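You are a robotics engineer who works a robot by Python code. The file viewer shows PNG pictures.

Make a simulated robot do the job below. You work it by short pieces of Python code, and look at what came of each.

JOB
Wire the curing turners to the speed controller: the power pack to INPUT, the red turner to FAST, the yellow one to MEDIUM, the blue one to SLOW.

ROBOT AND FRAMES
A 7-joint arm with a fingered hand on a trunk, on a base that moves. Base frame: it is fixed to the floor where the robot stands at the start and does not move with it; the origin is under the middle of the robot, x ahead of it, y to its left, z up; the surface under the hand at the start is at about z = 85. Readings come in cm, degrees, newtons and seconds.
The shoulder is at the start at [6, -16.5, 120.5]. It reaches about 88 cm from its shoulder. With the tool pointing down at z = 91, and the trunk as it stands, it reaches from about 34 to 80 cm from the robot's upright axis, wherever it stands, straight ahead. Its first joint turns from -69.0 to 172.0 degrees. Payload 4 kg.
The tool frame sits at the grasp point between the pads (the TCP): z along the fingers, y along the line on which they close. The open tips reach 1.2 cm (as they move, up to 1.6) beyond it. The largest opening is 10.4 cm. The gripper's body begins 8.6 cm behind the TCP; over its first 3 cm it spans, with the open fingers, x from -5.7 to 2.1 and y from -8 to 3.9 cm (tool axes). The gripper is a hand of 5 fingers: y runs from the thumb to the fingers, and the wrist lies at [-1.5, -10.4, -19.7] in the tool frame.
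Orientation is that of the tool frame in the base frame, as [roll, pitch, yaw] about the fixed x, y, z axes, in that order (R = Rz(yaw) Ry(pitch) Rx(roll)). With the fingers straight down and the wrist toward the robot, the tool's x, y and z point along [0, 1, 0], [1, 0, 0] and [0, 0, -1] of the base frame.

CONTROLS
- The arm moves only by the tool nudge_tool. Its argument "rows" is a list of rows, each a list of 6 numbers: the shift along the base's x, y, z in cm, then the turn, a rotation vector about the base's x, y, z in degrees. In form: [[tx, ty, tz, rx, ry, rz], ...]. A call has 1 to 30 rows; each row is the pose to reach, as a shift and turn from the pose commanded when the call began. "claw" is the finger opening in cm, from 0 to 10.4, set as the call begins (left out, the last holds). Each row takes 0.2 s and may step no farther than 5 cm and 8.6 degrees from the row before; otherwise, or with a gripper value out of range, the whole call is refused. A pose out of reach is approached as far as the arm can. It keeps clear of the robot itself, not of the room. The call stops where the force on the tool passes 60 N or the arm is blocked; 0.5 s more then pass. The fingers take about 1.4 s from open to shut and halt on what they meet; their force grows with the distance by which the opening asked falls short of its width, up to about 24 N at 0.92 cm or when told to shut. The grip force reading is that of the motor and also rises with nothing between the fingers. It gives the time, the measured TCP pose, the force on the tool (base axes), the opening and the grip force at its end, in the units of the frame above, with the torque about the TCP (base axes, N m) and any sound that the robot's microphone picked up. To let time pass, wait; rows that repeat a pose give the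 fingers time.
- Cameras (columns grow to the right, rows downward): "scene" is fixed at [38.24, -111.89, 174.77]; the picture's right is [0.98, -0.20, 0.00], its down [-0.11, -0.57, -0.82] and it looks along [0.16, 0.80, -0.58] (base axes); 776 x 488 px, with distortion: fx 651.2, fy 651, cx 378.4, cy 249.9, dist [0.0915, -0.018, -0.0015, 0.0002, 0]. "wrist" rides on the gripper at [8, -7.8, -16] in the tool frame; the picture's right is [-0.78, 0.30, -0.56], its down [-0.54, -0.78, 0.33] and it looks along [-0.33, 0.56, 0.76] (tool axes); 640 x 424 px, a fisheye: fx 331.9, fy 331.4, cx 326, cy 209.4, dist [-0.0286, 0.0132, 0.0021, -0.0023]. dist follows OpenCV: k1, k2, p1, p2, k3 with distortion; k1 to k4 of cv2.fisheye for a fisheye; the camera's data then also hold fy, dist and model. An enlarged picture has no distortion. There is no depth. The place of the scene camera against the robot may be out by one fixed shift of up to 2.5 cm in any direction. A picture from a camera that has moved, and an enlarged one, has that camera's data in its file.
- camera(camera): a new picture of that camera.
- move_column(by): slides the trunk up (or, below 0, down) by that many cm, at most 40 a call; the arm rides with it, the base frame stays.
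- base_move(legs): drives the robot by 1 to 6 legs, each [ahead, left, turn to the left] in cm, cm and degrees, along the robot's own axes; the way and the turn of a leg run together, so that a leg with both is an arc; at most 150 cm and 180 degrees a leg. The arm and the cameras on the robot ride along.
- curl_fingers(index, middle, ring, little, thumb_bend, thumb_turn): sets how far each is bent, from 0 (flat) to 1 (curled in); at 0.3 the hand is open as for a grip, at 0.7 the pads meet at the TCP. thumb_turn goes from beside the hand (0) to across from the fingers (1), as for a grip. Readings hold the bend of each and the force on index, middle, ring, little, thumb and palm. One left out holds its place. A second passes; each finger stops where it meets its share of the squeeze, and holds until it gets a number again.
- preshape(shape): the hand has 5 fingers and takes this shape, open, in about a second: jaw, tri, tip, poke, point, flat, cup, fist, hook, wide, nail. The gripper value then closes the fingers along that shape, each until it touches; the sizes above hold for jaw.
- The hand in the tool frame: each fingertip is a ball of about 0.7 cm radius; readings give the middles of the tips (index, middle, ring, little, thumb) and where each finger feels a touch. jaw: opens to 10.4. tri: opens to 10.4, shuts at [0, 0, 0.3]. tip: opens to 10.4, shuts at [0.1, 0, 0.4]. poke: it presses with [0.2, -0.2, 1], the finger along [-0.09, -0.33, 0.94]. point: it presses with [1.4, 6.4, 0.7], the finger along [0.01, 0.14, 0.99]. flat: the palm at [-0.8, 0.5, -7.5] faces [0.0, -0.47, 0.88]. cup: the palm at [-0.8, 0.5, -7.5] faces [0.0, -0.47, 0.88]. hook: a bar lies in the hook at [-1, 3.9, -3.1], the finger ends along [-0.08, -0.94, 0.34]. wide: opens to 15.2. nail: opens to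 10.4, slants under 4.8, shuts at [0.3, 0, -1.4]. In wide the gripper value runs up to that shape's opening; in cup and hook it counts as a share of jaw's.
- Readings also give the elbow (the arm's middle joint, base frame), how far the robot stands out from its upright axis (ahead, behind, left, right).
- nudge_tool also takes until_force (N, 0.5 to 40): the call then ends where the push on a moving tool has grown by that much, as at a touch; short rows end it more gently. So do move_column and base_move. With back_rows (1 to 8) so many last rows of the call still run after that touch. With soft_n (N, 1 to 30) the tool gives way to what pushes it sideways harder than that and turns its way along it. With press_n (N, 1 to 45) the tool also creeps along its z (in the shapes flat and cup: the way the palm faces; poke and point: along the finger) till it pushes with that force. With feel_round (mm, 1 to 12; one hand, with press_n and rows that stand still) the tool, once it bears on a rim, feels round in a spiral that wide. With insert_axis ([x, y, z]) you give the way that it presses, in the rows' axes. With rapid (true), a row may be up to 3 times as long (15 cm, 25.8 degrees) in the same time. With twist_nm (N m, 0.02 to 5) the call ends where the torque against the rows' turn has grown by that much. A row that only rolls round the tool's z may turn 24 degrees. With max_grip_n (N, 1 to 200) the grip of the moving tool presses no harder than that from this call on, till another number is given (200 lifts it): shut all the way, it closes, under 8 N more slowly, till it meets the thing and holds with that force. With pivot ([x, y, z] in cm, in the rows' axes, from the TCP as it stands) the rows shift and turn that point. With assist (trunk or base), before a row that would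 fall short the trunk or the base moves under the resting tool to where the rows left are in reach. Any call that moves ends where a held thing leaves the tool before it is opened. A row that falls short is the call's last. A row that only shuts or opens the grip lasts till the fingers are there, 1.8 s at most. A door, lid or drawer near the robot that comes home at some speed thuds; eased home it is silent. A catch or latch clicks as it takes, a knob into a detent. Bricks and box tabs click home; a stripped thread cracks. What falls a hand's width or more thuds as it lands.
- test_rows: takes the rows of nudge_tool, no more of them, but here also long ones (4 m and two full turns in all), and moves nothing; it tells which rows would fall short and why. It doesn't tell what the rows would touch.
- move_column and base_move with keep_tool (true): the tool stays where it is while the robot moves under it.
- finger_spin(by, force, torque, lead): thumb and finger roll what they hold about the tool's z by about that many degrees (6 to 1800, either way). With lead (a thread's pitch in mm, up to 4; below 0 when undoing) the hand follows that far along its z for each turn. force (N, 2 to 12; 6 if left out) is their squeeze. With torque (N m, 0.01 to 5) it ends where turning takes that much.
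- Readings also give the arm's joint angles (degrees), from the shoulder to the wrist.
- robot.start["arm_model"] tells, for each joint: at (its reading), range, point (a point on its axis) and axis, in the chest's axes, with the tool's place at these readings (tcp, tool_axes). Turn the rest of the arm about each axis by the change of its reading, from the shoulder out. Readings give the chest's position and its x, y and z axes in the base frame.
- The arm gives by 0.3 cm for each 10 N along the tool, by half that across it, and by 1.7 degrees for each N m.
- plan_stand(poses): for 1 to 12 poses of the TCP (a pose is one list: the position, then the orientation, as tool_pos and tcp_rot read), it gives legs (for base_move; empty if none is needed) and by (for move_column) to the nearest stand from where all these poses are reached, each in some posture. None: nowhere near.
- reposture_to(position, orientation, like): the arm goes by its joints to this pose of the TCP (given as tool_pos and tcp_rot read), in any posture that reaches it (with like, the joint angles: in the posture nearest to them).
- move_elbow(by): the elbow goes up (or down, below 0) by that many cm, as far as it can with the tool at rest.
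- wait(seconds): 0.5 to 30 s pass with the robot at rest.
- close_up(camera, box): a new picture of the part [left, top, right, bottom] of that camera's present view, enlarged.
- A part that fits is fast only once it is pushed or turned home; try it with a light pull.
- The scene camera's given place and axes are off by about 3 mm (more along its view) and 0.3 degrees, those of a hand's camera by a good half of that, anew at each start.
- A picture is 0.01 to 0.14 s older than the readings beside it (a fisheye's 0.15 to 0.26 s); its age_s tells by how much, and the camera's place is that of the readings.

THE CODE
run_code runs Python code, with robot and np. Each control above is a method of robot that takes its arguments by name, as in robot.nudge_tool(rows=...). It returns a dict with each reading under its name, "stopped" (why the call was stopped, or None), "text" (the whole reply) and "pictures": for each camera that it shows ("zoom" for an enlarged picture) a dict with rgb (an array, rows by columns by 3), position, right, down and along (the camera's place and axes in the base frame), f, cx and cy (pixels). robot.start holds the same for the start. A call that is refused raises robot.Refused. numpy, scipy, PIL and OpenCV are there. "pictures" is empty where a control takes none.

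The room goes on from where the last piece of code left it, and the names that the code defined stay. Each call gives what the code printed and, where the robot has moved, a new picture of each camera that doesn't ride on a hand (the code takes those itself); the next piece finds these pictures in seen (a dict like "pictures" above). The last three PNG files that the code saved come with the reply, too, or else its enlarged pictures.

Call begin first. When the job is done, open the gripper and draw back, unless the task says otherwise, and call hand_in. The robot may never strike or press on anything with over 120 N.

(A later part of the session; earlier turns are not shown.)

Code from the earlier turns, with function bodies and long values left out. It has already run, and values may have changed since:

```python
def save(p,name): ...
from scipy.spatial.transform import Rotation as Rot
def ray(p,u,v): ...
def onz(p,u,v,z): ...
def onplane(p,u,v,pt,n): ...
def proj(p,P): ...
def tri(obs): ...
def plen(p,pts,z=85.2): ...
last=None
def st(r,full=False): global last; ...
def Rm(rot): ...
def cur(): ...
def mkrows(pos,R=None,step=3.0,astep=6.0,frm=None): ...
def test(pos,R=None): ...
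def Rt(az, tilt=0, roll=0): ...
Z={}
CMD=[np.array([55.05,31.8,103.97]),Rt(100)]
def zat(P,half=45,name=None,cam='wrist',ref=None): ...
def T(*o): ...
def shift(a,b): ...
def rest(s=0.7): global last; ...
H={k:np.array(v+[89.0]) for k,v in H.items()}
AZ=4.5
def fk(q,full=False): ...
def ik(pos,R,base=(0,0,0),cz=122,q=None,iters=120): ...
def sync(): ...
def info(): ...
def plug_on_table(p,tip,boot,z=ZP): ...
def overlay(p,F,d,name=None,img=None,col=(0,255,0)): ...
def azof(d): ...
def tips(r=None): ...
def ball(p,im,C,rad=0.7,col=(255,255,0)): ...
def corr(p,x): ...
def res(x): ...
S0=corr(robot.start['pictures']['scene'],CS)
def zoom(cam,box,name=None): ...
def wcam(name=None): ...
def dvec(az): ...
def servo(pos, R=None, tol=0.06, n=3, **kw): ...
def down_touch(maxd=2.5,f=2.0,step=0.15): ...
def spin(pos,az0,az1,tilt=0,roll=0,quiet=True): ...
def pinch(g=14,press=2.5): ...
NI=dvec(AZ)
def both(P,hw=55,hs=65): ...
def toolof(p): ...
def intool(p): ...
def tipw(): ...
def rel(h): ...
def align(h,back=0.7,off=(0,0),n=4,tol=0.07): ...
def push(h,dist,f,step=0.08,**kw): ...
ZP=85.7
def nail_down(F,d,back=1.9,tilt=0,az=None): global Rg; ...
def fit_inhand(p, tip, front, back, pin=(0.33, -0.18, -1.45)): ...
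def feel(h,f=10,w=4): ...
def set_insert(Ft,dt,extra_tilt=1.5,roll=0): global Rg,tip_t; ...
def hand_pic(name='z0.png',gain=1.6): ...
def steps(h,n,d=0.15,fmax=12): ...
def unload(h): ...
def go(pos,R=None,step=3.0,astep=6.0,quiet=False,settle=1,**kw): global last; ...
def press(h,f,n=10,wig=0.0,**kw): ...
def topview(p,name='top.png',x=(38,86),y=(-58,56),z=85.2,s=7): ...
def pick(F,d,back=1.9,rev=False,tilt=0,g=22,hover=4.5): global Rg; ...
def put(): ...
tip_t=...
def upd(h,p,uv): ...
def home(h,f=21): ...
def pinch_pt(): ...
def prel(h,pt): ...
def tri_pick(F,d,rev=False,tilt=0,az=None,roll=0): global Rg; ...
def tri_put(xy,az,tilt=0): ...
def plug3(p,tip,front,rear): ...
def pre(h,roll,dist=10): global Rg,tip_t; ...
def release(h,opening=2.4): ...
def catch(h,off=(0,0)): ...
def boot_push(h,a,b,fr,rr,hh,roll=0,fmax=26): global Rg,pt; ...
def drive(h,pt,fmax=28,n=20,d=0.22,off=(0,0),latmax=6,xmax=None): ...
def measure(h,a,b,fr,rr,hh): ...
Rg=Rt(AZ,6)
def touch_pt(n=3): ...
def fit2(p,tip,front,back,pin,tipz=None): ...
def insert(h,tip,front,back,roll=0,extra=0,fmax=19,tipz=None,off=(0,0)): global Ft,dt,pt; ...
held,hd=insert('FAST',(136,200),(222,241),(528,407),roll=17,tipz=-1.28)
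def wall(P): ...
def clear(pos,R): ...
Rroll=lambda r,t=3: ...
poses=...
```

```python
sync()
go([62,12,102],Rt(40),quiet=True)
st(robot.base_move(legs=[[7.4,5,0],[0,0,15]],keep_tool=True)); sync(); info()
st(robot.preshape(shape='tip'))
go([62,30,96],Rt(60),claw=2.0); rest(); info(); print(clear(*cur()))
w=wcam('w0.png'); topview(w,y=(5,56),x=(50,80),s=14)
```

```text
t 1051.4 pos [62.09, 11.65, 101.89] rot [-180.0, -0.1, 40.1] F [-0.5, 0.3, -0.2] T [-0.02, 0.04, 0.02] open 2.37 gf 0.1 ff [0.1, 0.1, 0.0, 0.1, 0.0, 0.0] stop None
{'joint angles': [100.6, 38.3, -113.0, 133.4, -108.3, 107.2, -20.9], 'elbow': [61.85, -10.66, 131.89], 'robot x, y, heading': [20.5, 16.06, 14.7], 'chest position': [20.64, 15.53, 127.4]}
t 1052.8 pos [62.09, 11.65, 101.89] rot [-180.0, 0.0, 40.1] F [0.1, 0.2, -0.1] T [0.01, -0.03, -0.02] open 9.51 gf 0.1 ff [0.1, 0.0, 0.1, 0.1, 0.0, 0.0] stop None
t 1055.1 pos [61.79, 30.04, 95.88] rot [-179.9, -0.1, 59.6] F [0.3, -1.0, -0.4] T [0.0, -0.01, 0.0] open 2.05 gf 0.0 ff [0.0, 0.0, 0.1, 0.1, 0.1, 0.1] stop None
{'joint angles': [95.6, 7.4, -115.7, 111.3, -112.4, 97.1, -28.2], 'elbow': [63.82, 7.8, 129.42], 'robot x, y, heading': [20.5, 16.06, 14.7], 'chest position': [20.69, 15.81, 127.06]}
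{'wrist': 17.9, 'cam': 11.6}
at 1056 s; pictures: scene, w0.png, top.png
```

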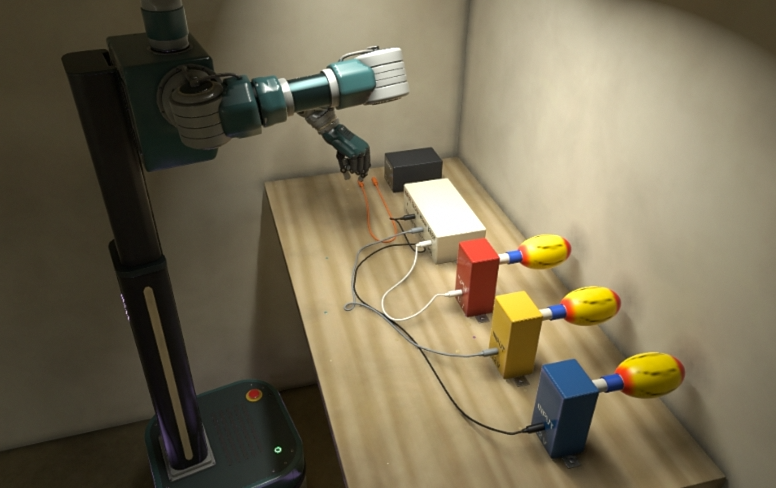

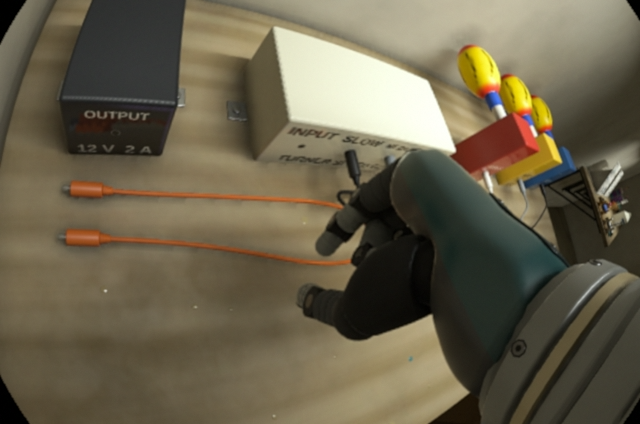

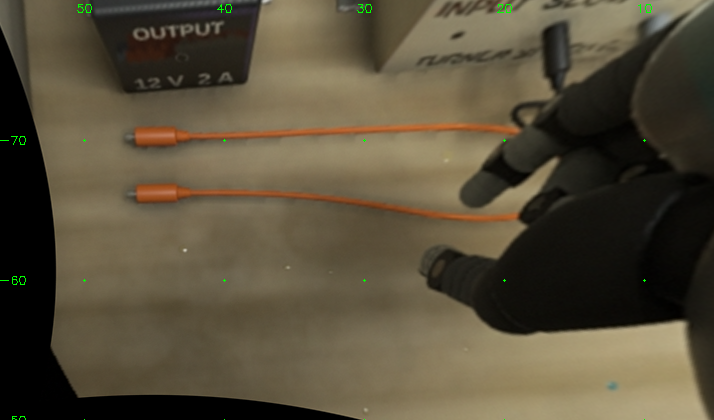

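```python
def cord_pinch(xy,az):
    R=Rt(az); print(clear([xy[0],xy[1],86],R))
    go([xy[0],xy[1],91],R,claw=1.8,quiet=True)
    servo([xy[0],xy[1],87.3],R,n=2,step=1.2)
    down_touch(2.0,2,0.12); rest(0.5)
    zat(np.array(last['tool_pos']),55,'z0.png')
    r=st(robot.nudge_tool(rows=[[0]*6]*8,claw=0,max_grip_n=12,press_n=3)); print(r['fingertips'][0],r['fingertips'][4],r.get('touch'))
    CMD[0],CMD[1]=cur()
    zat(np.array(last['tool_pos']),55,'z1.png')
cord_pinch([66.0,36.0],68)
r=st(robot.nudge_tool(rows=[[-0.4*(i+1),-0.4*(i+1),0,0,0,0] for i in range(10)],press_n=1.5)); rest(0.5); CMD[0],CMD[1]=cur()
w=wcam('w0.png')
```

```text
{'wrist': 13.7, 'cam': 6.3}
t 1061.1 pos [65.75, 35.92, 87.32] rot [180.0, 0.1, 68.1] F [0.2, 0.3, -0.2] T [0.03, 0.01, -0.02] open 1.81 gf 0.0 ff [0.0, 0.1, 0.1, 0.0, 0.0, 0.0] stop None
t 1063.8 pos [65.98, 36.06, 86.32] rot [180.0, 0.1, 68.1] F [0.9, 0.5, 1.6] T [-0.01, -0.01, 0.03] open 1.82 gf 0.1 ff [1.2, 0.1, 0.0, 0.1, 0.1, 0.0] stop stopped in row 11: the force on the tool changed by as much as was asked; the commanded pose now lies on the row's line, as far along as the tool got
stopped in row 11: the force on the tool changed by as much as was asked; the commanded pose now lies on the row's line, as far along as the tool got
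t 1067.1 pos [65.75, 35.97, 86.26] rot [180.0, 0.0, 68.1] F [-0.2, 1.4, 2.7] T [0.0, 0.0, 0.02] open 0.0 gf 12.2 ff [0.0, 0.0, 0.0, 0.0, 0.0, 0.1] stop None
[0.28, 0.16, 0.42] [-0.1, -0.34, 0.43] None
t 1069.6 pos [61.99, 32.02, 86.37] rot [180.0, 0.0, 68.1] F [0.2, 0.6, 1.7] T [-0.01, -0.03, -0.01] open 0.0 gf 11.5 ff [0.1, 0.0, 0.1, 0.0, 0.0, 0.0] stop None
at 1070 s; pictures: scene, z0.png, z1.png, w0.png
```

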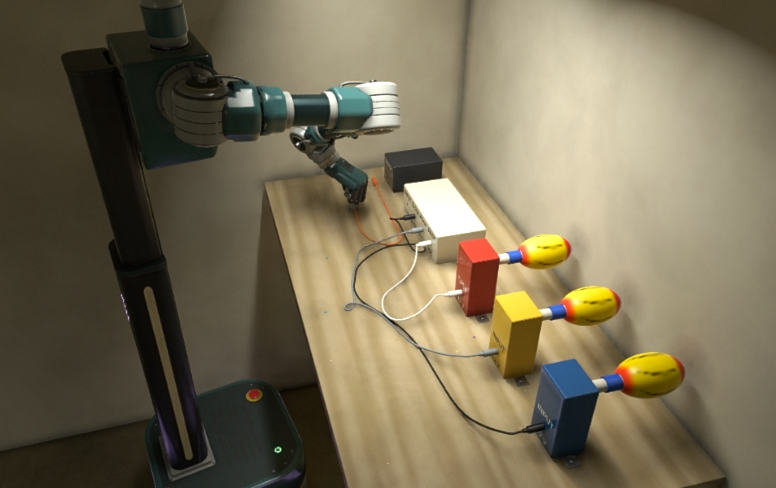

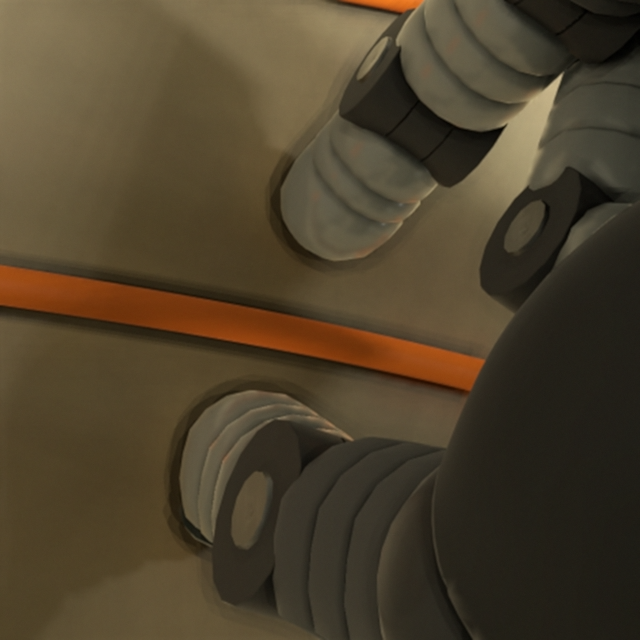

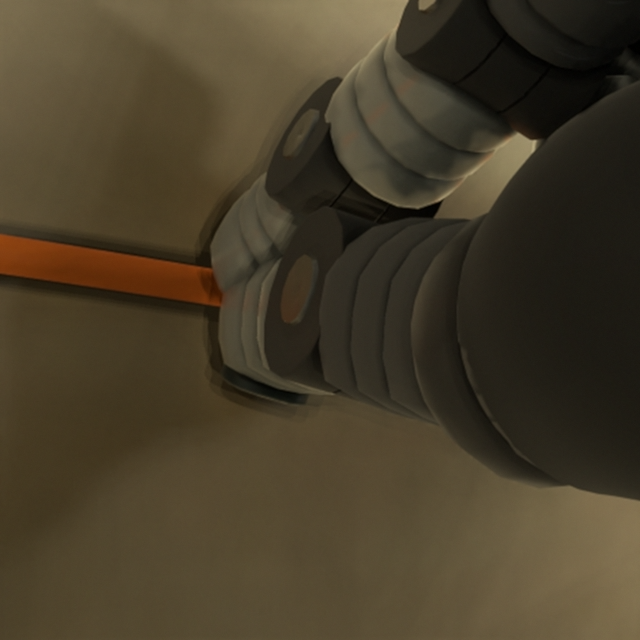

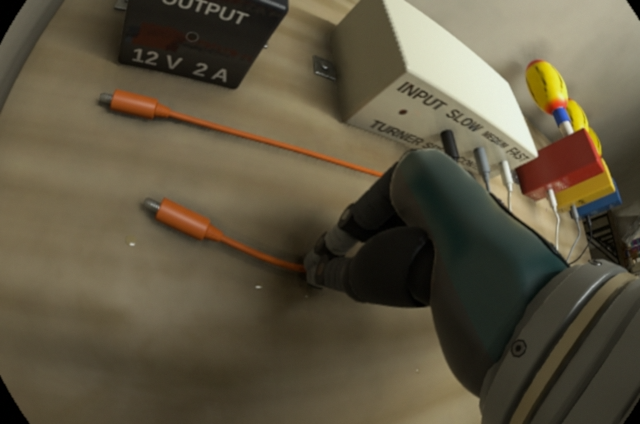

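```python
def drag(dx,dy,daz=0):
    n=int(np.ceil(np.hypot(dx,dy)/0.6))
    r=st(robot.nudge_tool(rows=[[dx*(i+1)/n,dy*(i+1)/n,0,0,0,daz*(i+1)/n] for i in range(n)],press_n=1.5)); rest(0.5); CMD[0],CMD[1]=cur()
    if r['stopped'] or 'out of reach' in r['text']: print(r['text'])
drag(-10,-7,-15); info()
go(CMD[0]+[0,0,0.1],claw=2.0,settle=5,quiet=True)
go(CMD[0]+[0,0,5],step=1,quiet=True)
go([60,29,96],Rt(60),quiet=True); rest()
w=wcam('w0.png'); topview(w,y=(5,56),x=(44,80),s=14);
```

```text
t 1074.9 pos [51.83, 24.96, 86.38] rot [-179.8, 0.0, 53.0] F [0.4, 0.1, 0.6] T [-0.01, 0.0, 0.01] open 0.0 gf 12.3 ff [0.1, 0.0, 0.0, 0.0, 0.1, 0.0] stop None
{'joint angles': [76.5, 5.6, -121.4, 117.4, -123.2, 105.5, -7.0], 'elbow': [62.36, 8.5, 118.59], 'robot x, y, heading': [20.5, 16.06, 14.7], 'chest position': [20.59, 15.7, 127.45]}
at 1080 s; pictures: scene, w0.png, top.png
```

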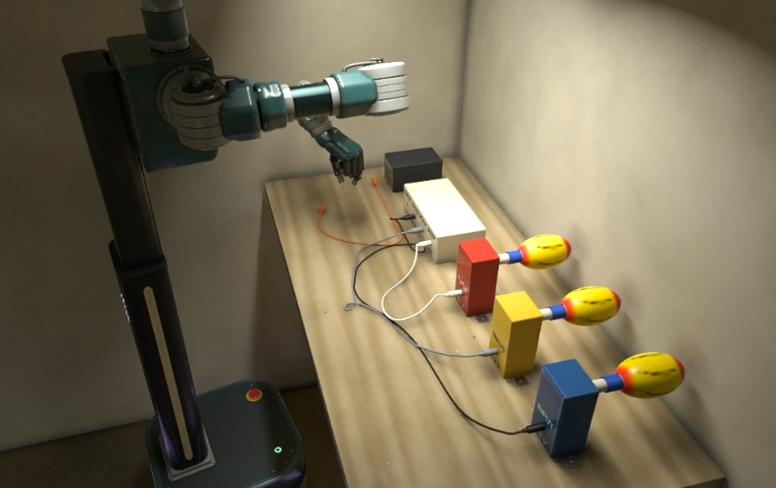

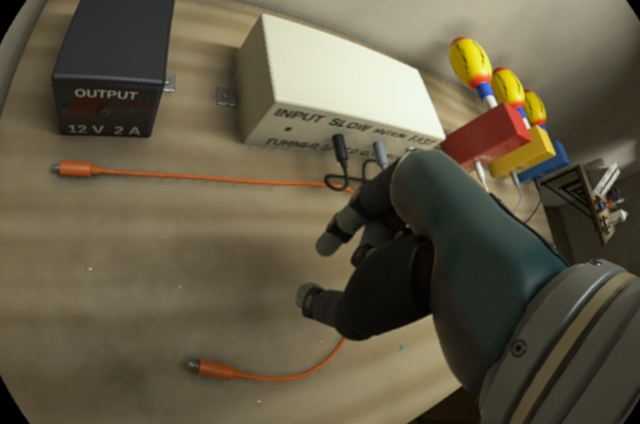

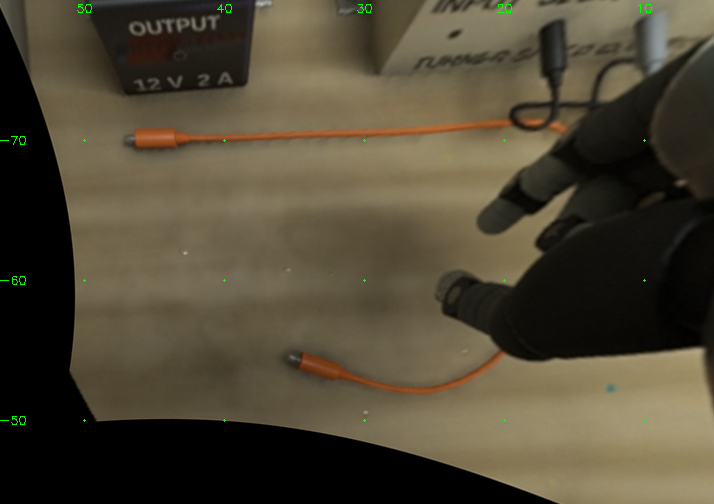

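```python
sync()
cord_pinch([70.4,34.6],52)
drag(-5,-3); drag(-4.5,-7); info()
go(CMD[0]+[0,0,0.1],claw=2.0,settle=5,quiet=True)
go(CMD[0]+[0,0,6],step=1,quiet=True)
st(robot.preshape(shape='nail'))
go([60,28,94],Rt(65),claw=2.3,quiet=True); rest()
w=wcam('w0.png'); topview(w,y=(5,56),x=(44,80),s=14);
```

```text
{'wrist': 12.8, 'cam': 7.5}
t 1086.1 pos [70.4, 34.45, 87.2] rot [-179.8, -0.2, 52.1] F [-0.2, -0.5, 0.4] T [0.02, 0.03, 0.0] open 1.82 gf 0.0 ff [0.0, 0.0, 0.0, 0.0, 0.0, 0.0] stop None
t 1088.8 pos [70.48, 34.57, 86.19] rot [-179.9, -0.2, 52.1] F [0.0, -0.4, 0.7] T [-0.03, -0.03, -0.04] open 1.82 gf 0.1 ff [1.4, 0.0, 0.0, 0.0, 0.1, 0.1] stop stopped in row 11: the force on the tool changed by as much as was asked; the commanded pose now lies on the row's line, as far along as the tool got
stopped in row 11: the force on the tool changed by as much as was asked; the commanded pose now lies on the row's line, as far along as the tool got
t 1092.1 pos [70.48, 34.62, 86.17] rot [-179.9, -0.4, 52.2] F [0.0, 2.0, 3.3] T [0.03, -0.03, 0.0] open 0.0 gf 12.1 ff [0.0, 0.1, 0.1, 0.0, 0.0, 0.0] stop None
[0.21, -0.03, 0.31] [-0.26, -0.41, 0.31] None
t 1094.5 pos [65.38, 31.55, 86.33] rot [-180.0, -0.4, 52.2] F [0.2, -0.2, 1.4] T [-0.03, 0.0, -0.04] open 0.0 gf 12.4 ff [0.0, 0.0, 0.2, 0.1, 0.0, 0.1] stop None
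t 1098.2 pos [61.01, 24.61, 86.25] rot [-180.0, -0.4, 52.0] F [0.0, 1.3, 1.1] T [0.01, 0.02, 0.02] open 0.0 gf 11.9 ff [0.0, 0.0, 0.0, 0.0, 0.0, 0.0] stop None
{'joint angles': [82.9, 12.0, -121.9, 110.1, -123.4, 96.6, -19.3], 'elbow': [63.82, 4.69, 121.89], 'robot x, y, heading': [20.5, 16.06, 14.7], 'chest position': [20.64, 15.71, 126.94]}
t 1102.7 pos [60.95, 24.35, 92.36] rot [-179.9, -0.3, 52.1] F [0.5, 0.1, 0.0] T [0.03, 0.01, -0.02] open 10.15 gf 0.1 ff [0.0, 0.0, 0.0, 0.0, 0.0, 0.0] stop None
at 1105 s; pictures: scene, z1.png, w0.png, top.png
```

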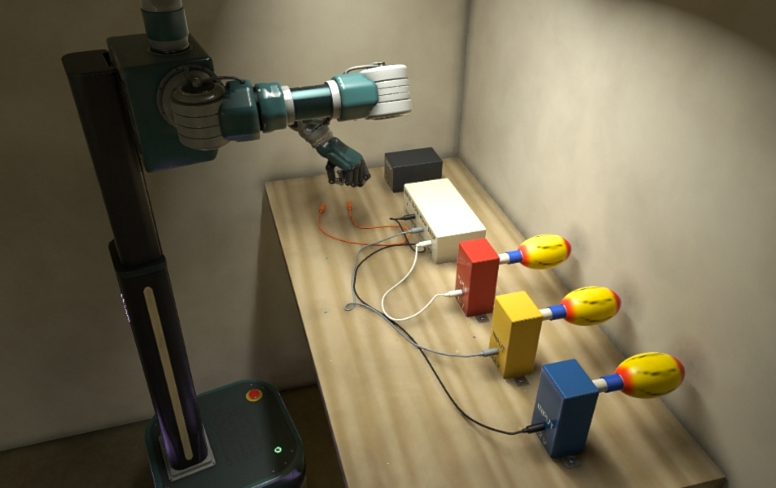

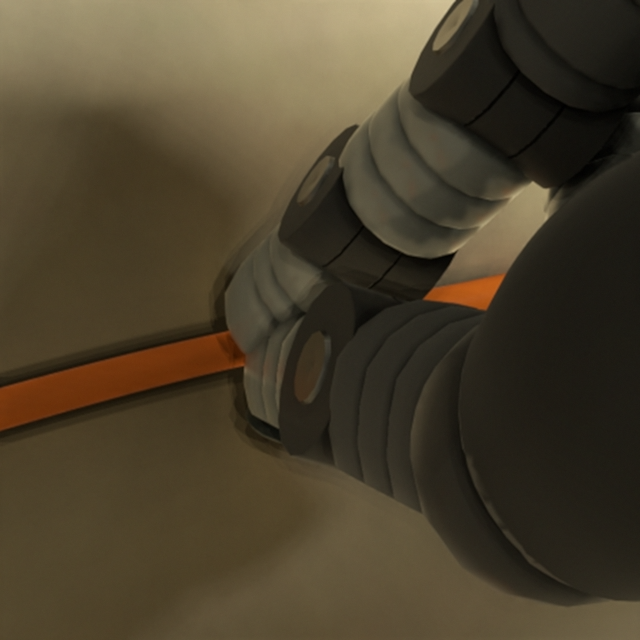

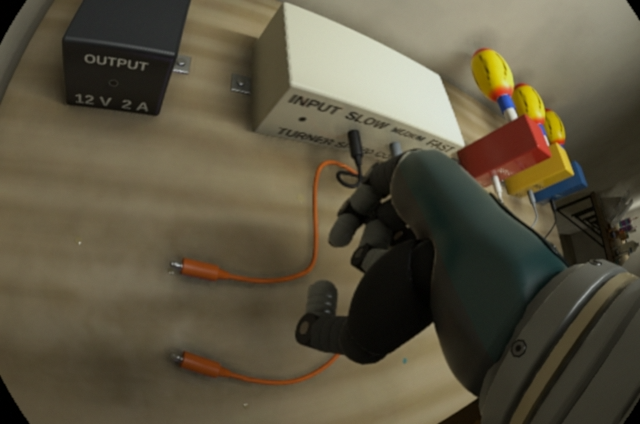

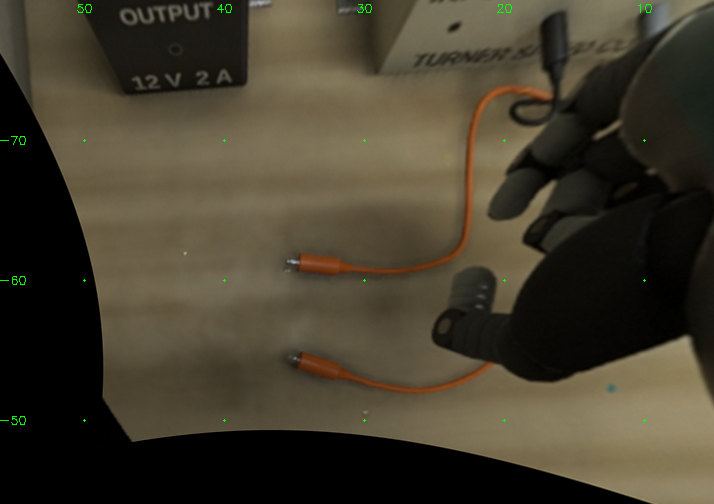

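```python
sync()
go([61,31,89.5],Rt(84),quiet=True); rest(); info()
Z['k']=zat([61,33.3,85.7],60,'z1.png')
```

```text
{'joint angles': [86.9, 9.9, -121.1, 112.9, -134.5, 88.1, -43.9], 'elbow': [63.99, 5.94, 124.42], 'robot x, y, heading': [20.5, 16.06, 14.7], 'chest position': [20.67, 15.72, 127.36]}
at 1107 s; pictures: scene, z1.png
```

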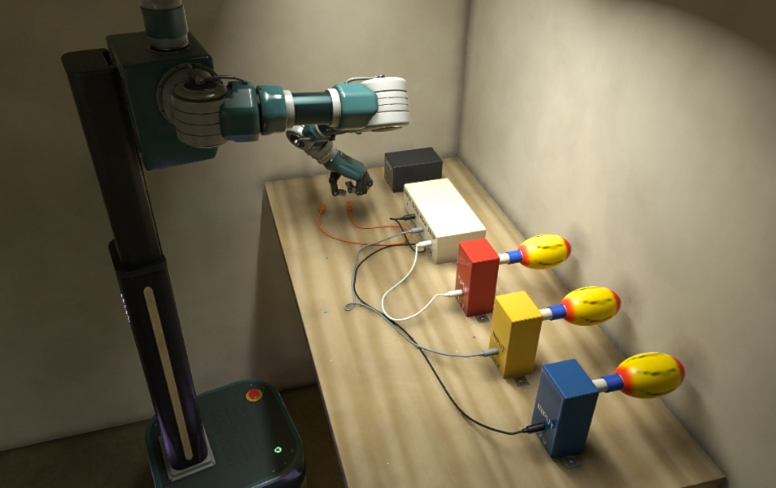

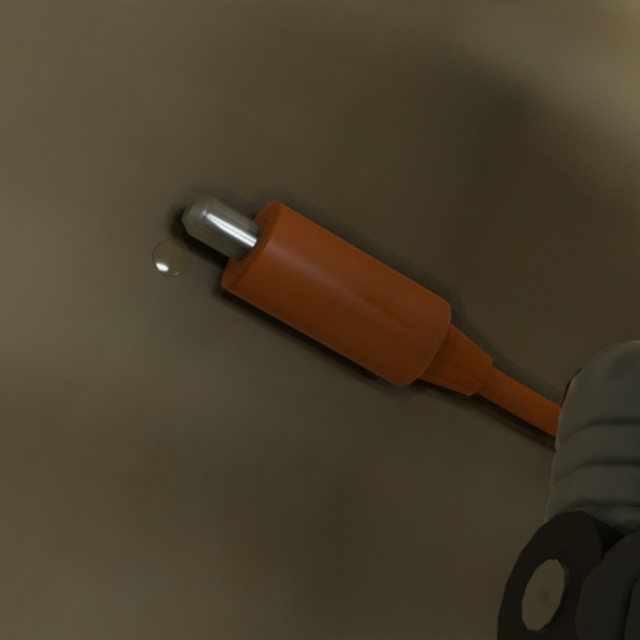

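```python
F,d=plug_on_table(Z['k'],(185,213),(483,375),ZP)
ok=pick(F,d,2.0,g=30)
if ok:
    go(CMD[0]+[0,0,2],quiet=True)
    go([62,29,90.5],Rt(40),step=1.2,astep=4,quiet=True)
    pre('INPUT',-5)
```

```text
front [61.1  34.69 85.7 ] az 84.9 len 4.71
t 1111.4 pos [60.95, 32.37, 85.47] rot [179.8, -0.3, 85.1] F [0.6, -0.3, 0.0] T [0.0, 0.02, 0.02] open 2.3 gf 0.1 ff [0.0, 0.0, 0.0, 0.0, 0.1, 0.1] stop None
t 1114.2 pos [61.08, 32.34, 84.31] rot [179.8, -0.3, 85.1] F [0.1, 0.4, -0.4] T [-0.02, -0.02, 0.01] open 2.36 gf 0.1 ff [0.5, 0.0, 0.1, 0.0, 0.1, 0.0] stop stopped in row 11: the force on the tool changed by as much as was asked; the commanded pose now lies on the row's line, as far along as the tool got
stopped in row 11: the force on the tool changed by as much as was asked; the commanded pose now lies on the row's line, as far along as the tool got
front in tool [ 2.35 -0.15 -1.38]
t 1116.2 pos [61.03, 32.38, 84.42] rot [179.8, -0.2, 85.2] F [-0.6, 0.3, 4.4] T [0.0, 0.0, 0.02] open 2.35 gf 0.0 ff [2.4, 0.0, 0.1, 0.0, 2.1, 0.0] stop None
t 1118.0 pos [61.01, 32.37, 84.4] rot [179.7, -0.4, 85.1] F [-1.0, -0.8, 4.6] T [0.05, -0.04, -0.04] open 0.8 gf 10.1 ff [13.3, 0.0, 0.1, 0.0, 8.7, 0.0] stop None
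[[0.4, 1.01, -1.42], [-0.79, -0.38, -5.4], [-2.48, -0.68, -6.09], [-3.58, -0.73, -6.7], [0.15, -1.3, -1.59]] [[0.41, 0.77, -1.16], None, None, None, [0.35, -0.7, -1.46]]
t 1123.4 pos [60.82, 32.26, 87.53] rot [179.9, -0.3, 85.1] F [-1.0, 0.5, 0.2] T [0.01, -0.01, -0.02] open 0.65 gf 23.8 ff [21.4, 0.0, 0.0, 0.0, 21.2, 0.0] stop None
[0.42, 0.89, -1.4] [0.21, -1.21, -1.56] [[0.28, 0.46, -1.33], None, None, None, [0.32, -0.76, -1.59]]
t 1129.4 pos [61.55, 24.51, 88.78] rot [175.3, -1.4, 4.8] F [1.0, -0.5, -0.3] T [0.0, 0.0, 0.0] open 0.64 gf 24.1 ff [21.9, 0.1, 0.0, 0.0, 21.3, 0.1] stop None
{'joint angles': [83.0, 6.6, -115.2, 92.3, -93.7, 106.0, 9.5], 'elbow': [63.25, 7.95, 122.24], 'robot x, y, heading': [20.5, 16.06, 14.7], 'chest position': [20.67, 15.8, 126.74]}
at 1130 s; pictures: scene, z0.png, w0.png, z1.png
```

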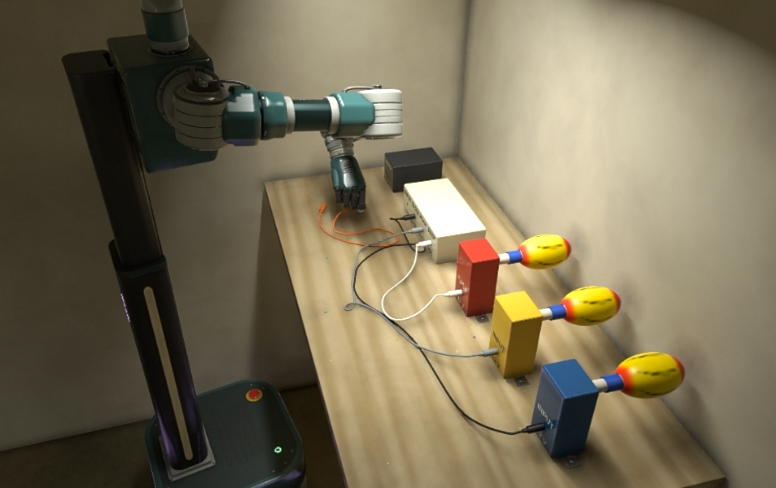

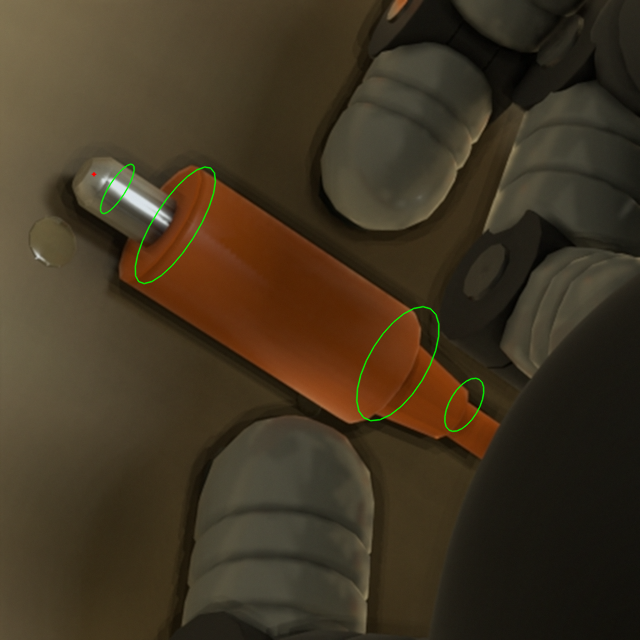

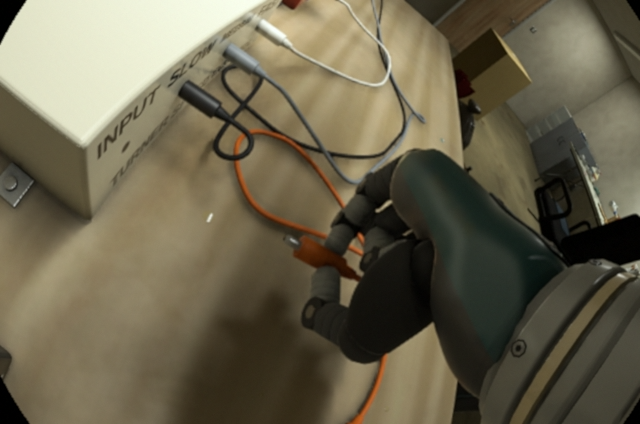

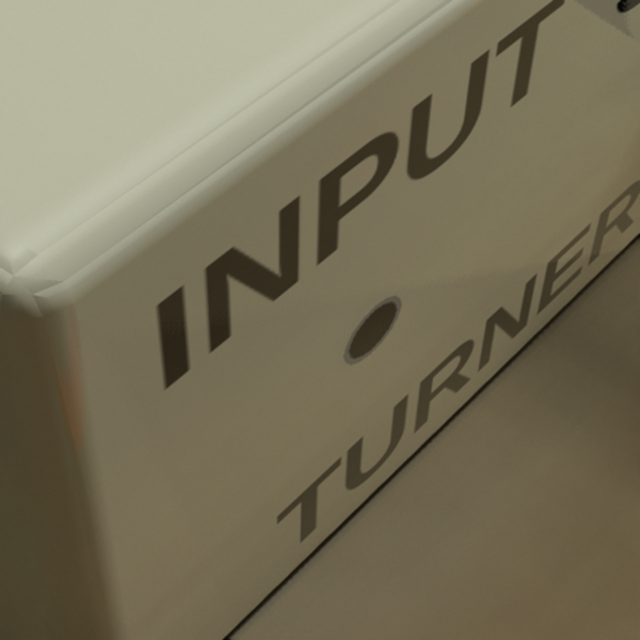

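```python
upd('INPUT',Z['sock'],(372.5,330))
go(H['INPUT']-3*NI-Rg.apply(tip_t)+[0,0,1.0],step=1.5,quiet=True)
align('INPUT',2.5,n=1); info()
Z['h']=hand_pic(gain=1.4); print(touch_pt())
```

```text
INPUT [74.72 25.61 89.  ] shift axial,lateral 0.03 -0.2
aligned [-2.63 -0.07  0.07] [175.2, -1.8, 4.7]
{'joint angles': [82.7, 5.5, -116.7, 77.5, -97.1, 103.4, -4.3], 'elbow': [63.23, 8.39, 121.55], 'robot x, y, heading': [20.5, 16.06, 14.7], 'chest position': [20.7, 15.81, 126.74]}
[ 0.32 -0.13 -1.45]
at 1135 s; pictures: scene, z0.png
```

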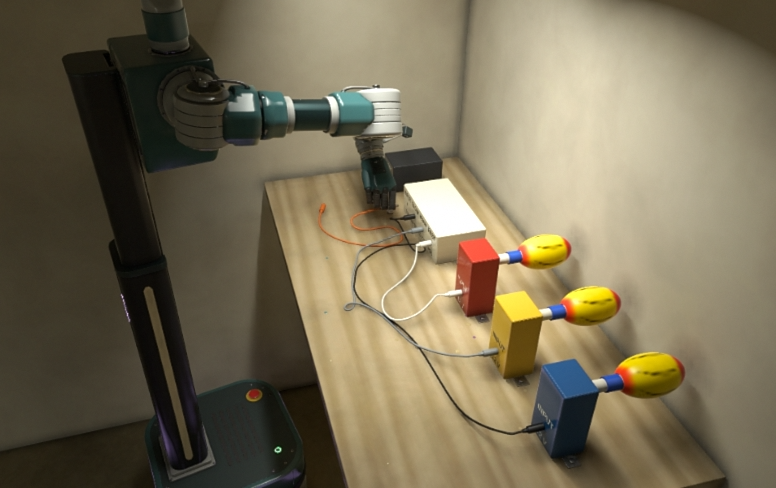

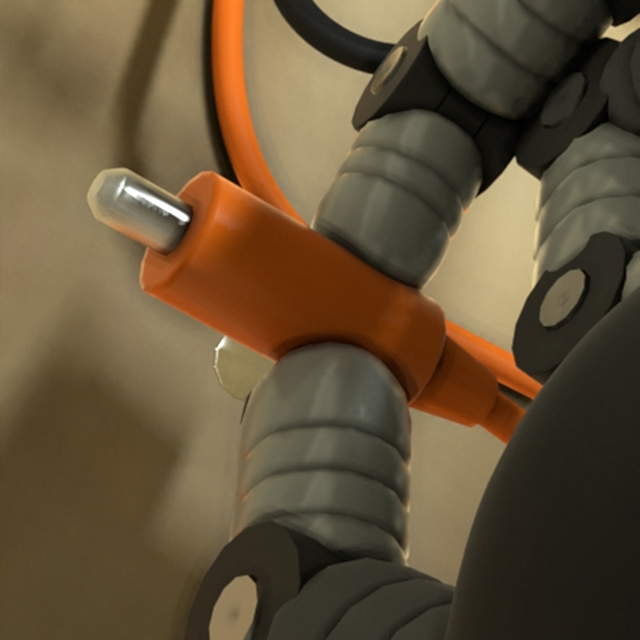

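```python
held,hd=insert('INPUT',(92,189),(177,232),(487,407),roll=-5)
if held:
    release('INPUT',2.3); a,b=both(H['INPUT']-1.5*NI,45)
```

```text
touch [ 0.31 -0.15 -1.44]
front [ 2.25 -0.25 -1.33] dir [ 1.   -0.02  0.06] tip [ 3.2  -0.27 -1.27] res [-0.1 -0.9  0.2  0.7 -0.3  0.  -0.1  0.4 -0.3 -0.6]
tip_t [ 3.2  -0.27 -1.27] plug dir [ 1.    0.08 -0.  ] yaw -1.1 pitch 3.3
aligned [-0.85  0.01 -0.03] [175.3, -3.2, 3.7]
 in [-0.66  0.08  0.02] [ 0.03  0.03 -0.26]
 in [-0.56 -0.18  0.04] [ 0.02  0.25 -0.64]
 in [-0.33 -0.    0.  ] [-0.08 -0.19 -0.09]
 in [-0.2  -0.    0.02] [ 0.06  0.67 -0.06]
 in [0.11 0.12 0.07] [-2.58  0.9  -0.34]
 in [ 0.18 -0.03 -0.12] [-3.74  0.74  0.17]
 in [ 0.29 -0.01  0.02] [-4.92  0.93  0.04]
 in [ 0.37 -0.17 -0.06] [-6.05  0.49 -0.11]
 pull [ 0.37 -0.17 -0.06] [-6.08  0.39 -0.05]
 pull [ 0.33 -0.13 -0.09] [-2.09  1.08  0.37]
 pull [ 0.34 -0.06 -0.05] [0.65 2.61 0.08]
 pull [ 0.2  -0.09  0.04] [ 3.43  3.26 -0.22]
held True
[ 0.33 -0.22 -1.44]
[-2.65 -0.08  0.04] F [-1.88  2.   -0.91] T [-0.05, -0.02, 0.08] thumb [0.3, -1.27, -1.49] op 0.62 ff 22.5 23.3 []
[-2.63  0.09 -0.05] F [-5.9   0.45  0.12] T [-0.01, -0.08, 0.03] thumb [0.3, -1.27, -1.49] op 0.63 ff 23.0 23.0 []
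[-2.54  0.02 -0.03] F [-7.9   0.03 -0.24] T [0.02, -0.08, 0.05] thumb [0.3, -1.27, -1.49] op 0.63 ff 22.6 22.6 []
[-2.43 -0.04  0.05] F [-10.94   0.38  -0.2 ] T [0.05, -0.17, 0.04] thumb [0.17, -1.33, -1.52] op 0.62 ff 22.4 22.6 []
SOUND ['snap']
[-1.97 -0.04 -0.01] F [-8.46  0.74  0.23] T [0.03, -0.1, 0.06] thumb [0.17, -1.33, -1.52] op 0.62 ff 22.7 22.7 ['heard: snap']
[-1.97 -0.04  0.  ] F [-8.89  0.43 -0.2 ] T [0.02, -0.15, 0.05] thumb [0.17, -1.33, -1.52] op 0.62 ff 22.6 22.7 []
[-1.93  0.03 -0.02] F [-11.88   0.31  -0.72] T [0.03, -0.14, 0.02] thumb [0.17, -1.33, -1.52] op 0.62 ff 22.4 22.7 []
[-1.88  0.04  0.  ] F [-16.16   0.81  -0.18] T [-0.02, -0.25, 0.05] thumb [0.17, -1.33, -1.52] op 0.61 ff 20.6 22.1 []
unloaded [0.78 0.05 0.08] [-0.32  3.23 -0.65]
t 1171.8 pos [64.7, 24.74, 92.9] rot [175.4, -3.0, 3.5] F [-0.4, 0.4, 0.0] T [0.0, 0.03, -0.04] open 2.4 gf 0.2 ff [0.0, 0.1, 0.0, 0.1, 0.0, 0.0] stop None
at 1173 s; pictures: scene, z0.png, z1.png
```

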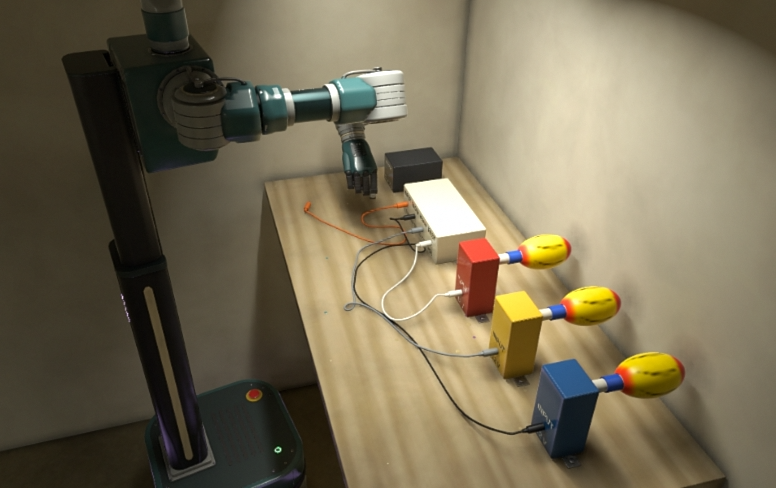

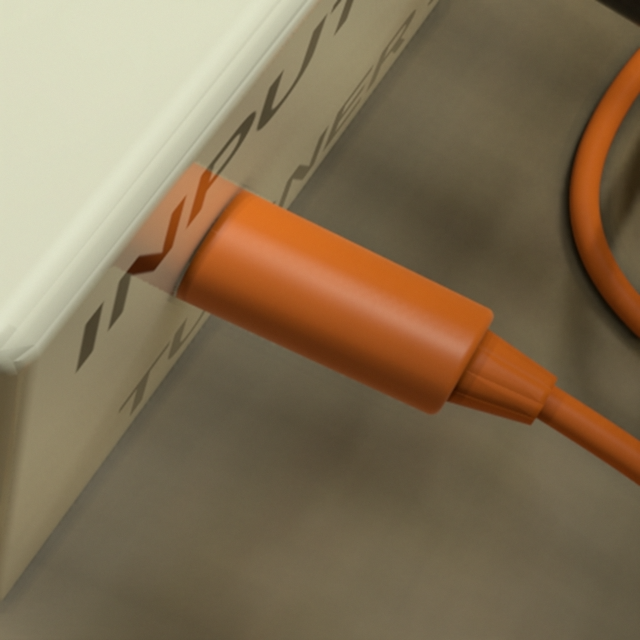

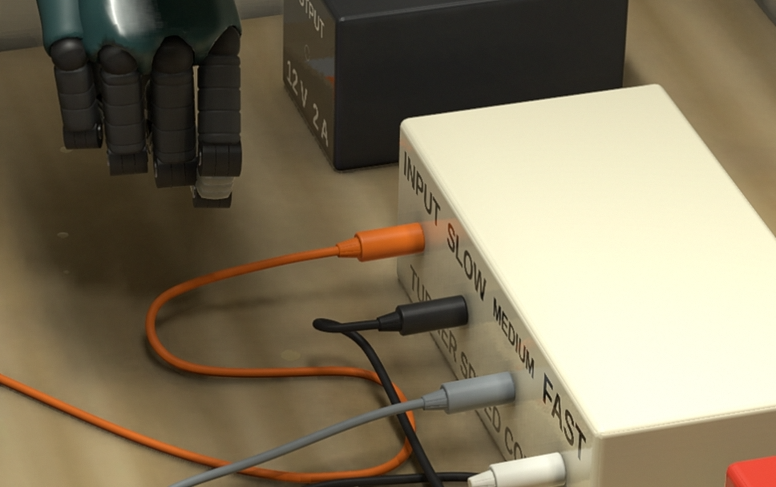

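```python
Pq=onz(S0,307,207,85.7); print(Pq)
sync()
go([58,28,97],Rt(40),quiet=True)
R=Rt(75); print(clear([Pq[0],Pq[1],84],R)); test([Pq[0]-0.5,Pq[1]-2,90],R)
go([Pq[0]-0.5,Pq[1]-2,90],R,claw=2.3); rest(); info()
w=wcam('w0.png'); Z['k']=zat(Pq,65,'z1.png',ref=w)
```

```text
[49.95 34.56 85.7 ]
{'wrist': 15.1, 'cam': 7.0}
every row is in reach
fingertips at the last pose, as now bent (base frame): [[51.3, 32.2, 91.4], [48.9, 31.8, 94.7], [48.1, 30.2, 95.5], [47.7, 29.2, 96.2], [47.7, 33.2, 91.5]]
t 1176.6 pos [49.36, 32.56, 89.93] rot [179.9, -0.2, 75.4] F [0.2, 1.1, 0.0] T [0.01, 0.01, -0.02] open 2.4 gf 0.0 ff [0.0, 0.0, 0.0, 0.0, 0.0, 0.0] stop None
{'joint angles': [80.9, -4.1, -117.4, 117.6, -125.7, 105.8, -22.4], 'elbow': [61.42, 14.06, 120.62], 'robot x, y, heading': [20.5, 16.06, 14.7], 'chest position': [20.5, 15.77, 126.73]}
at 1177 s; pictures: scene, w0.png, z1.png
```

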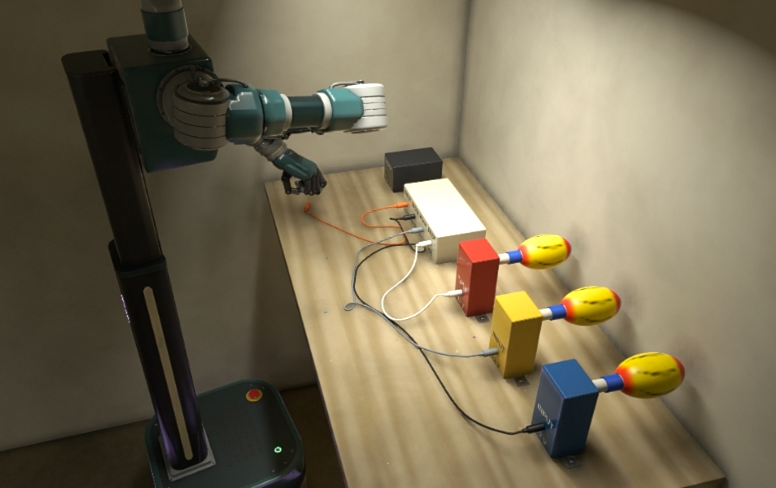

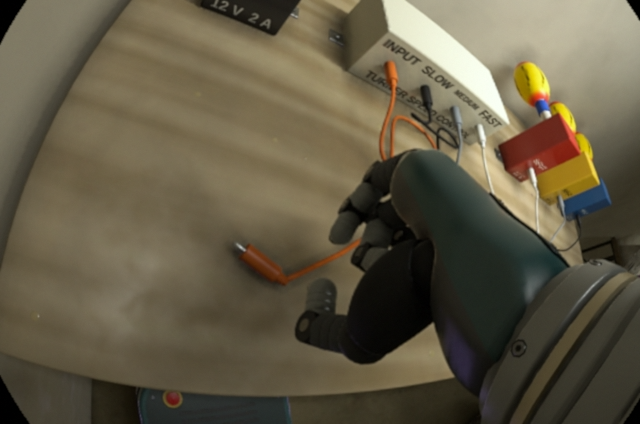

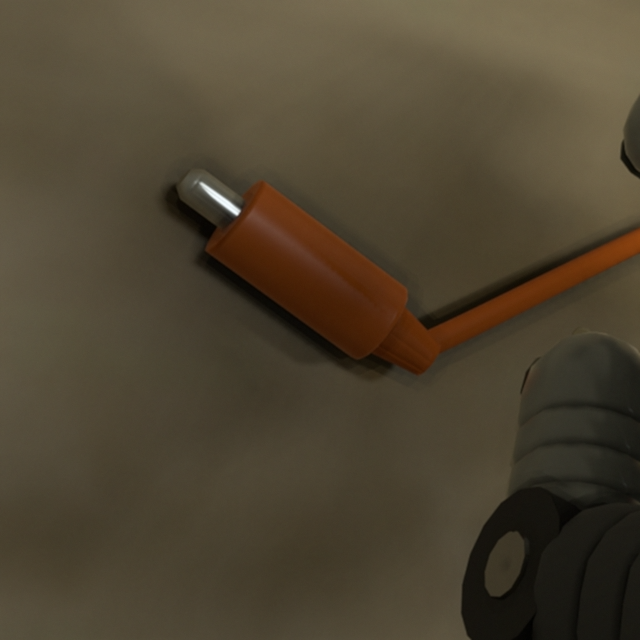

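```python
F,d=plug_on_table(Z['k'],(182,180),(430,356),ZP)
ok=pick(F,d,2.0,g=30); info()
if ok:
    go(CMD[0]+[0,0,2],quiet=True)
    R1_=Rt(30,0,22); print(clear([57,35,90.5],R1_),clear((CMD[0]+[57,35,90.5])/2,Rt(48,0,11)))
    go([57,35,90.5],R1_,step=1.0,astep=4,quiet=True); info()
    pre('pack',28); print(clear(*cur()))
```

```text
front [50.65 36.42 85.7 ] az 69.0 len 4.6
t 1181.8 pos [49.74, 34.32, 85.52] rot [-179.8, 0.2, 69.0] F [0.0, 0.0, -0.5] T [0.0, 0.02, -0.01] open 2.4 gf 0.1 ff [0.1, 0.1, 0.0, 0.0, 0.0, 0.0] stop None
t 1184.6 pos [49.62, 34.28, 84.31] rot [-179.8, 0.1, 69.0] F [0.9, -0.2, 3.2] T [0.0, -0.03, -0.02] open 2.37 gf 0.0 ff [1.8, 0.0, 0.0, 0.0, 0.0, 0.1] stop stopped in row 12: the force on the tool changed by as much as was asked; the commanded pose now lies on the row's line, as far along as the tool got
stopped in row 12: the force on the tool changed by as much as was asked; the commanded pose now lies on the row's line, as far along as the tool got
front in tool [ 2.36  0.19 -1.38]
t 1186.3 pos [49.62, 34.28, 84.32] rot [-179.8, 0.1, 69.0] F [0.0, 0.6, 3.0] T [-0.02, -0.02, -0.01] open 2.31 gf 0.0 ff [1.9, 0.1, 0.1, 0.1, 0.1, 0.0] stop None
t 1188.9 pos [49.63, 34.32, 84.28] rot [-179.9, 0.1, 69.0] F [0.3, -0.3, 3.2] T [0.03, -0.05, 0.02] open 0.8 gf 10.4 ff [11.1, 0.0, 0.0, 0.0, 8.2, 0.0] stop None
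[[0.37, 1.03, -1.36], [-0.79, -0.25, -5.83], [-2.52, -0.54, -6.51], [-3.78, -0.51, -7.0], [0.36, -1.29, -1.58]] [[0.39, 0.72, -1.29], None, None, None, [0.27, -0.78, -1.45]]
t 1194.4 pos [49.79, 34.34, 87.67] rot [-179.8, 0.2, 69.0] F [0.1, -0.3, -0.4] T [0.0, 0.01, -0.03] open 0.61 gf 23.7 ff [21.5, 0.0, 0.0, 0.0, 20.9, 0.0] stop None
[0.39, 0.95, -1.45] [0.29, -1.17, -1.48] [[0.32, 0.47, -1.32], None, None, None, [0.25, -0.75, -1.47]]
{'joint angles': [66.6, -1.9, -108.8, 110.0, -135.5, 115.6, -29.2], 'elbow': [59.77, 12.15, 112.35], 'robot x, y, heading': [20.5, 16.06, 14.7], 'chest position': [20.55, 15.82, 126.74]}
{'wrist': 15.9, 'cam': 12.7} {'wrist': 13.7, 'cam': 8.5}
{'joint angles': [73.6, 10.5, -97.3, 102.3, -111.2, 98.6, -11.4], 'elbow': [62.42, 5.51, 116.88], 'robot x, y, heading': [20.5, 16.06, 14.7], 'chest position': [20.63, 15.82, 126.59]}
t 1200.2 pos [60.43, 41.91, 89.16] rot [-151.9, -1.9, 3.6] F [-0.3, 0.1, 0.2] T [0.05, -0.01, 0.02] open 0.61 gf 24.2 ff [22.8, 0.0, 0.1, 0.0, 21.9, 0.1] stop None
{'joint angles': [69.5, 2.6, -92.0, 85.7, -111.4, 94.8, 5.6], 'elbow': [60.8, 10.06, 114.8], 'robot x, y, heading': [20.5, 16.06, 14.7], 'chest position': [20.64, 15.87, 126.6]}
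{'wrist': 10.6, 'cam': 11.3}
at 1201 s; pictures: scene, z0.png, w0.png, z1.png
```

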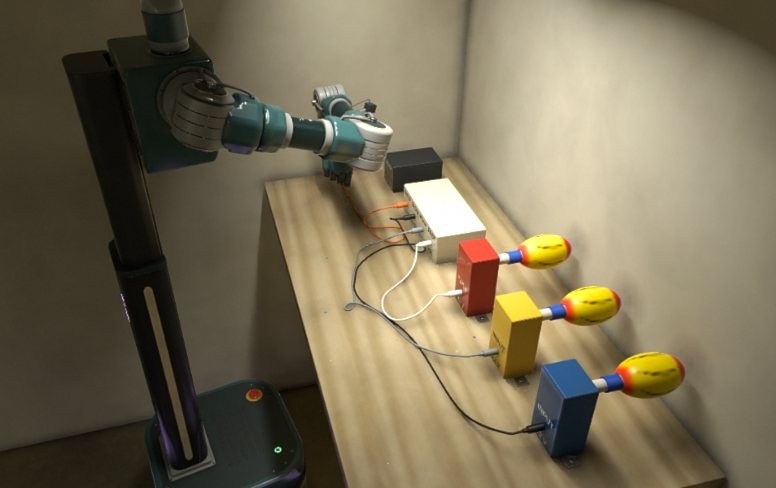

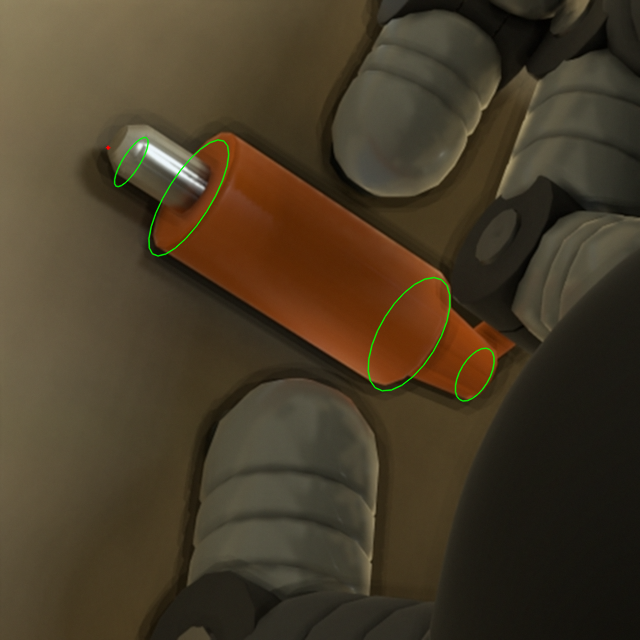

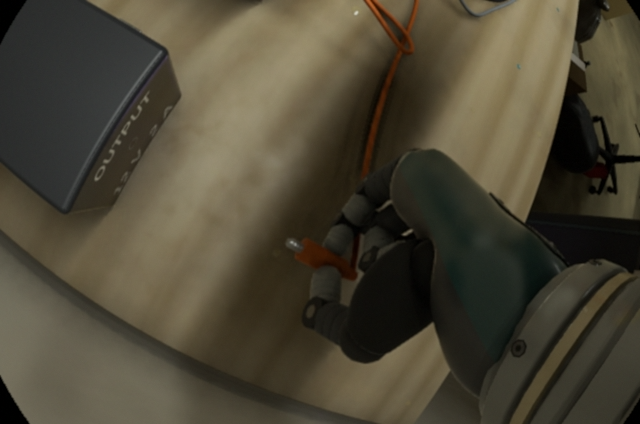

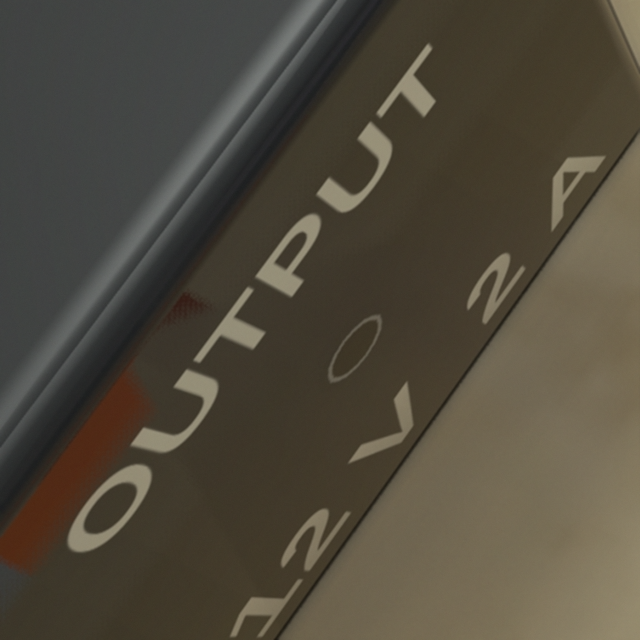

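```python
upd('pack',Z['sock'],(355.5,348.5))
go(H['pack']-3*NI-Rg.apply(tip_t)+[0,0,1.0],step=1.5,quiet=True)
align('pack',2.5,n=1); info()
Z['h']=hand_pic(gain=1.4); print(touch_pt())
```

```text
pack [73.38 42.59 89.  ] shift axial,lateral 0.0 0.03
aligned [-2.28  0.06 -0.02] [-151.9, -1.9, 3.7]
{'joint angles': [70.7, 0.6, -91.8, 69.5, -110.8, 90.2, -7.9], 'elbow': [60.9, 11.21, 115.17], 'robot x, y, heading': [20.5, 16.06, 14.7], 'chest position': [20.7, 15.77, 126.67]}
[ 0.32 -0.14 -1.33]
at 1206 s; pictures: scene, z0.png
```

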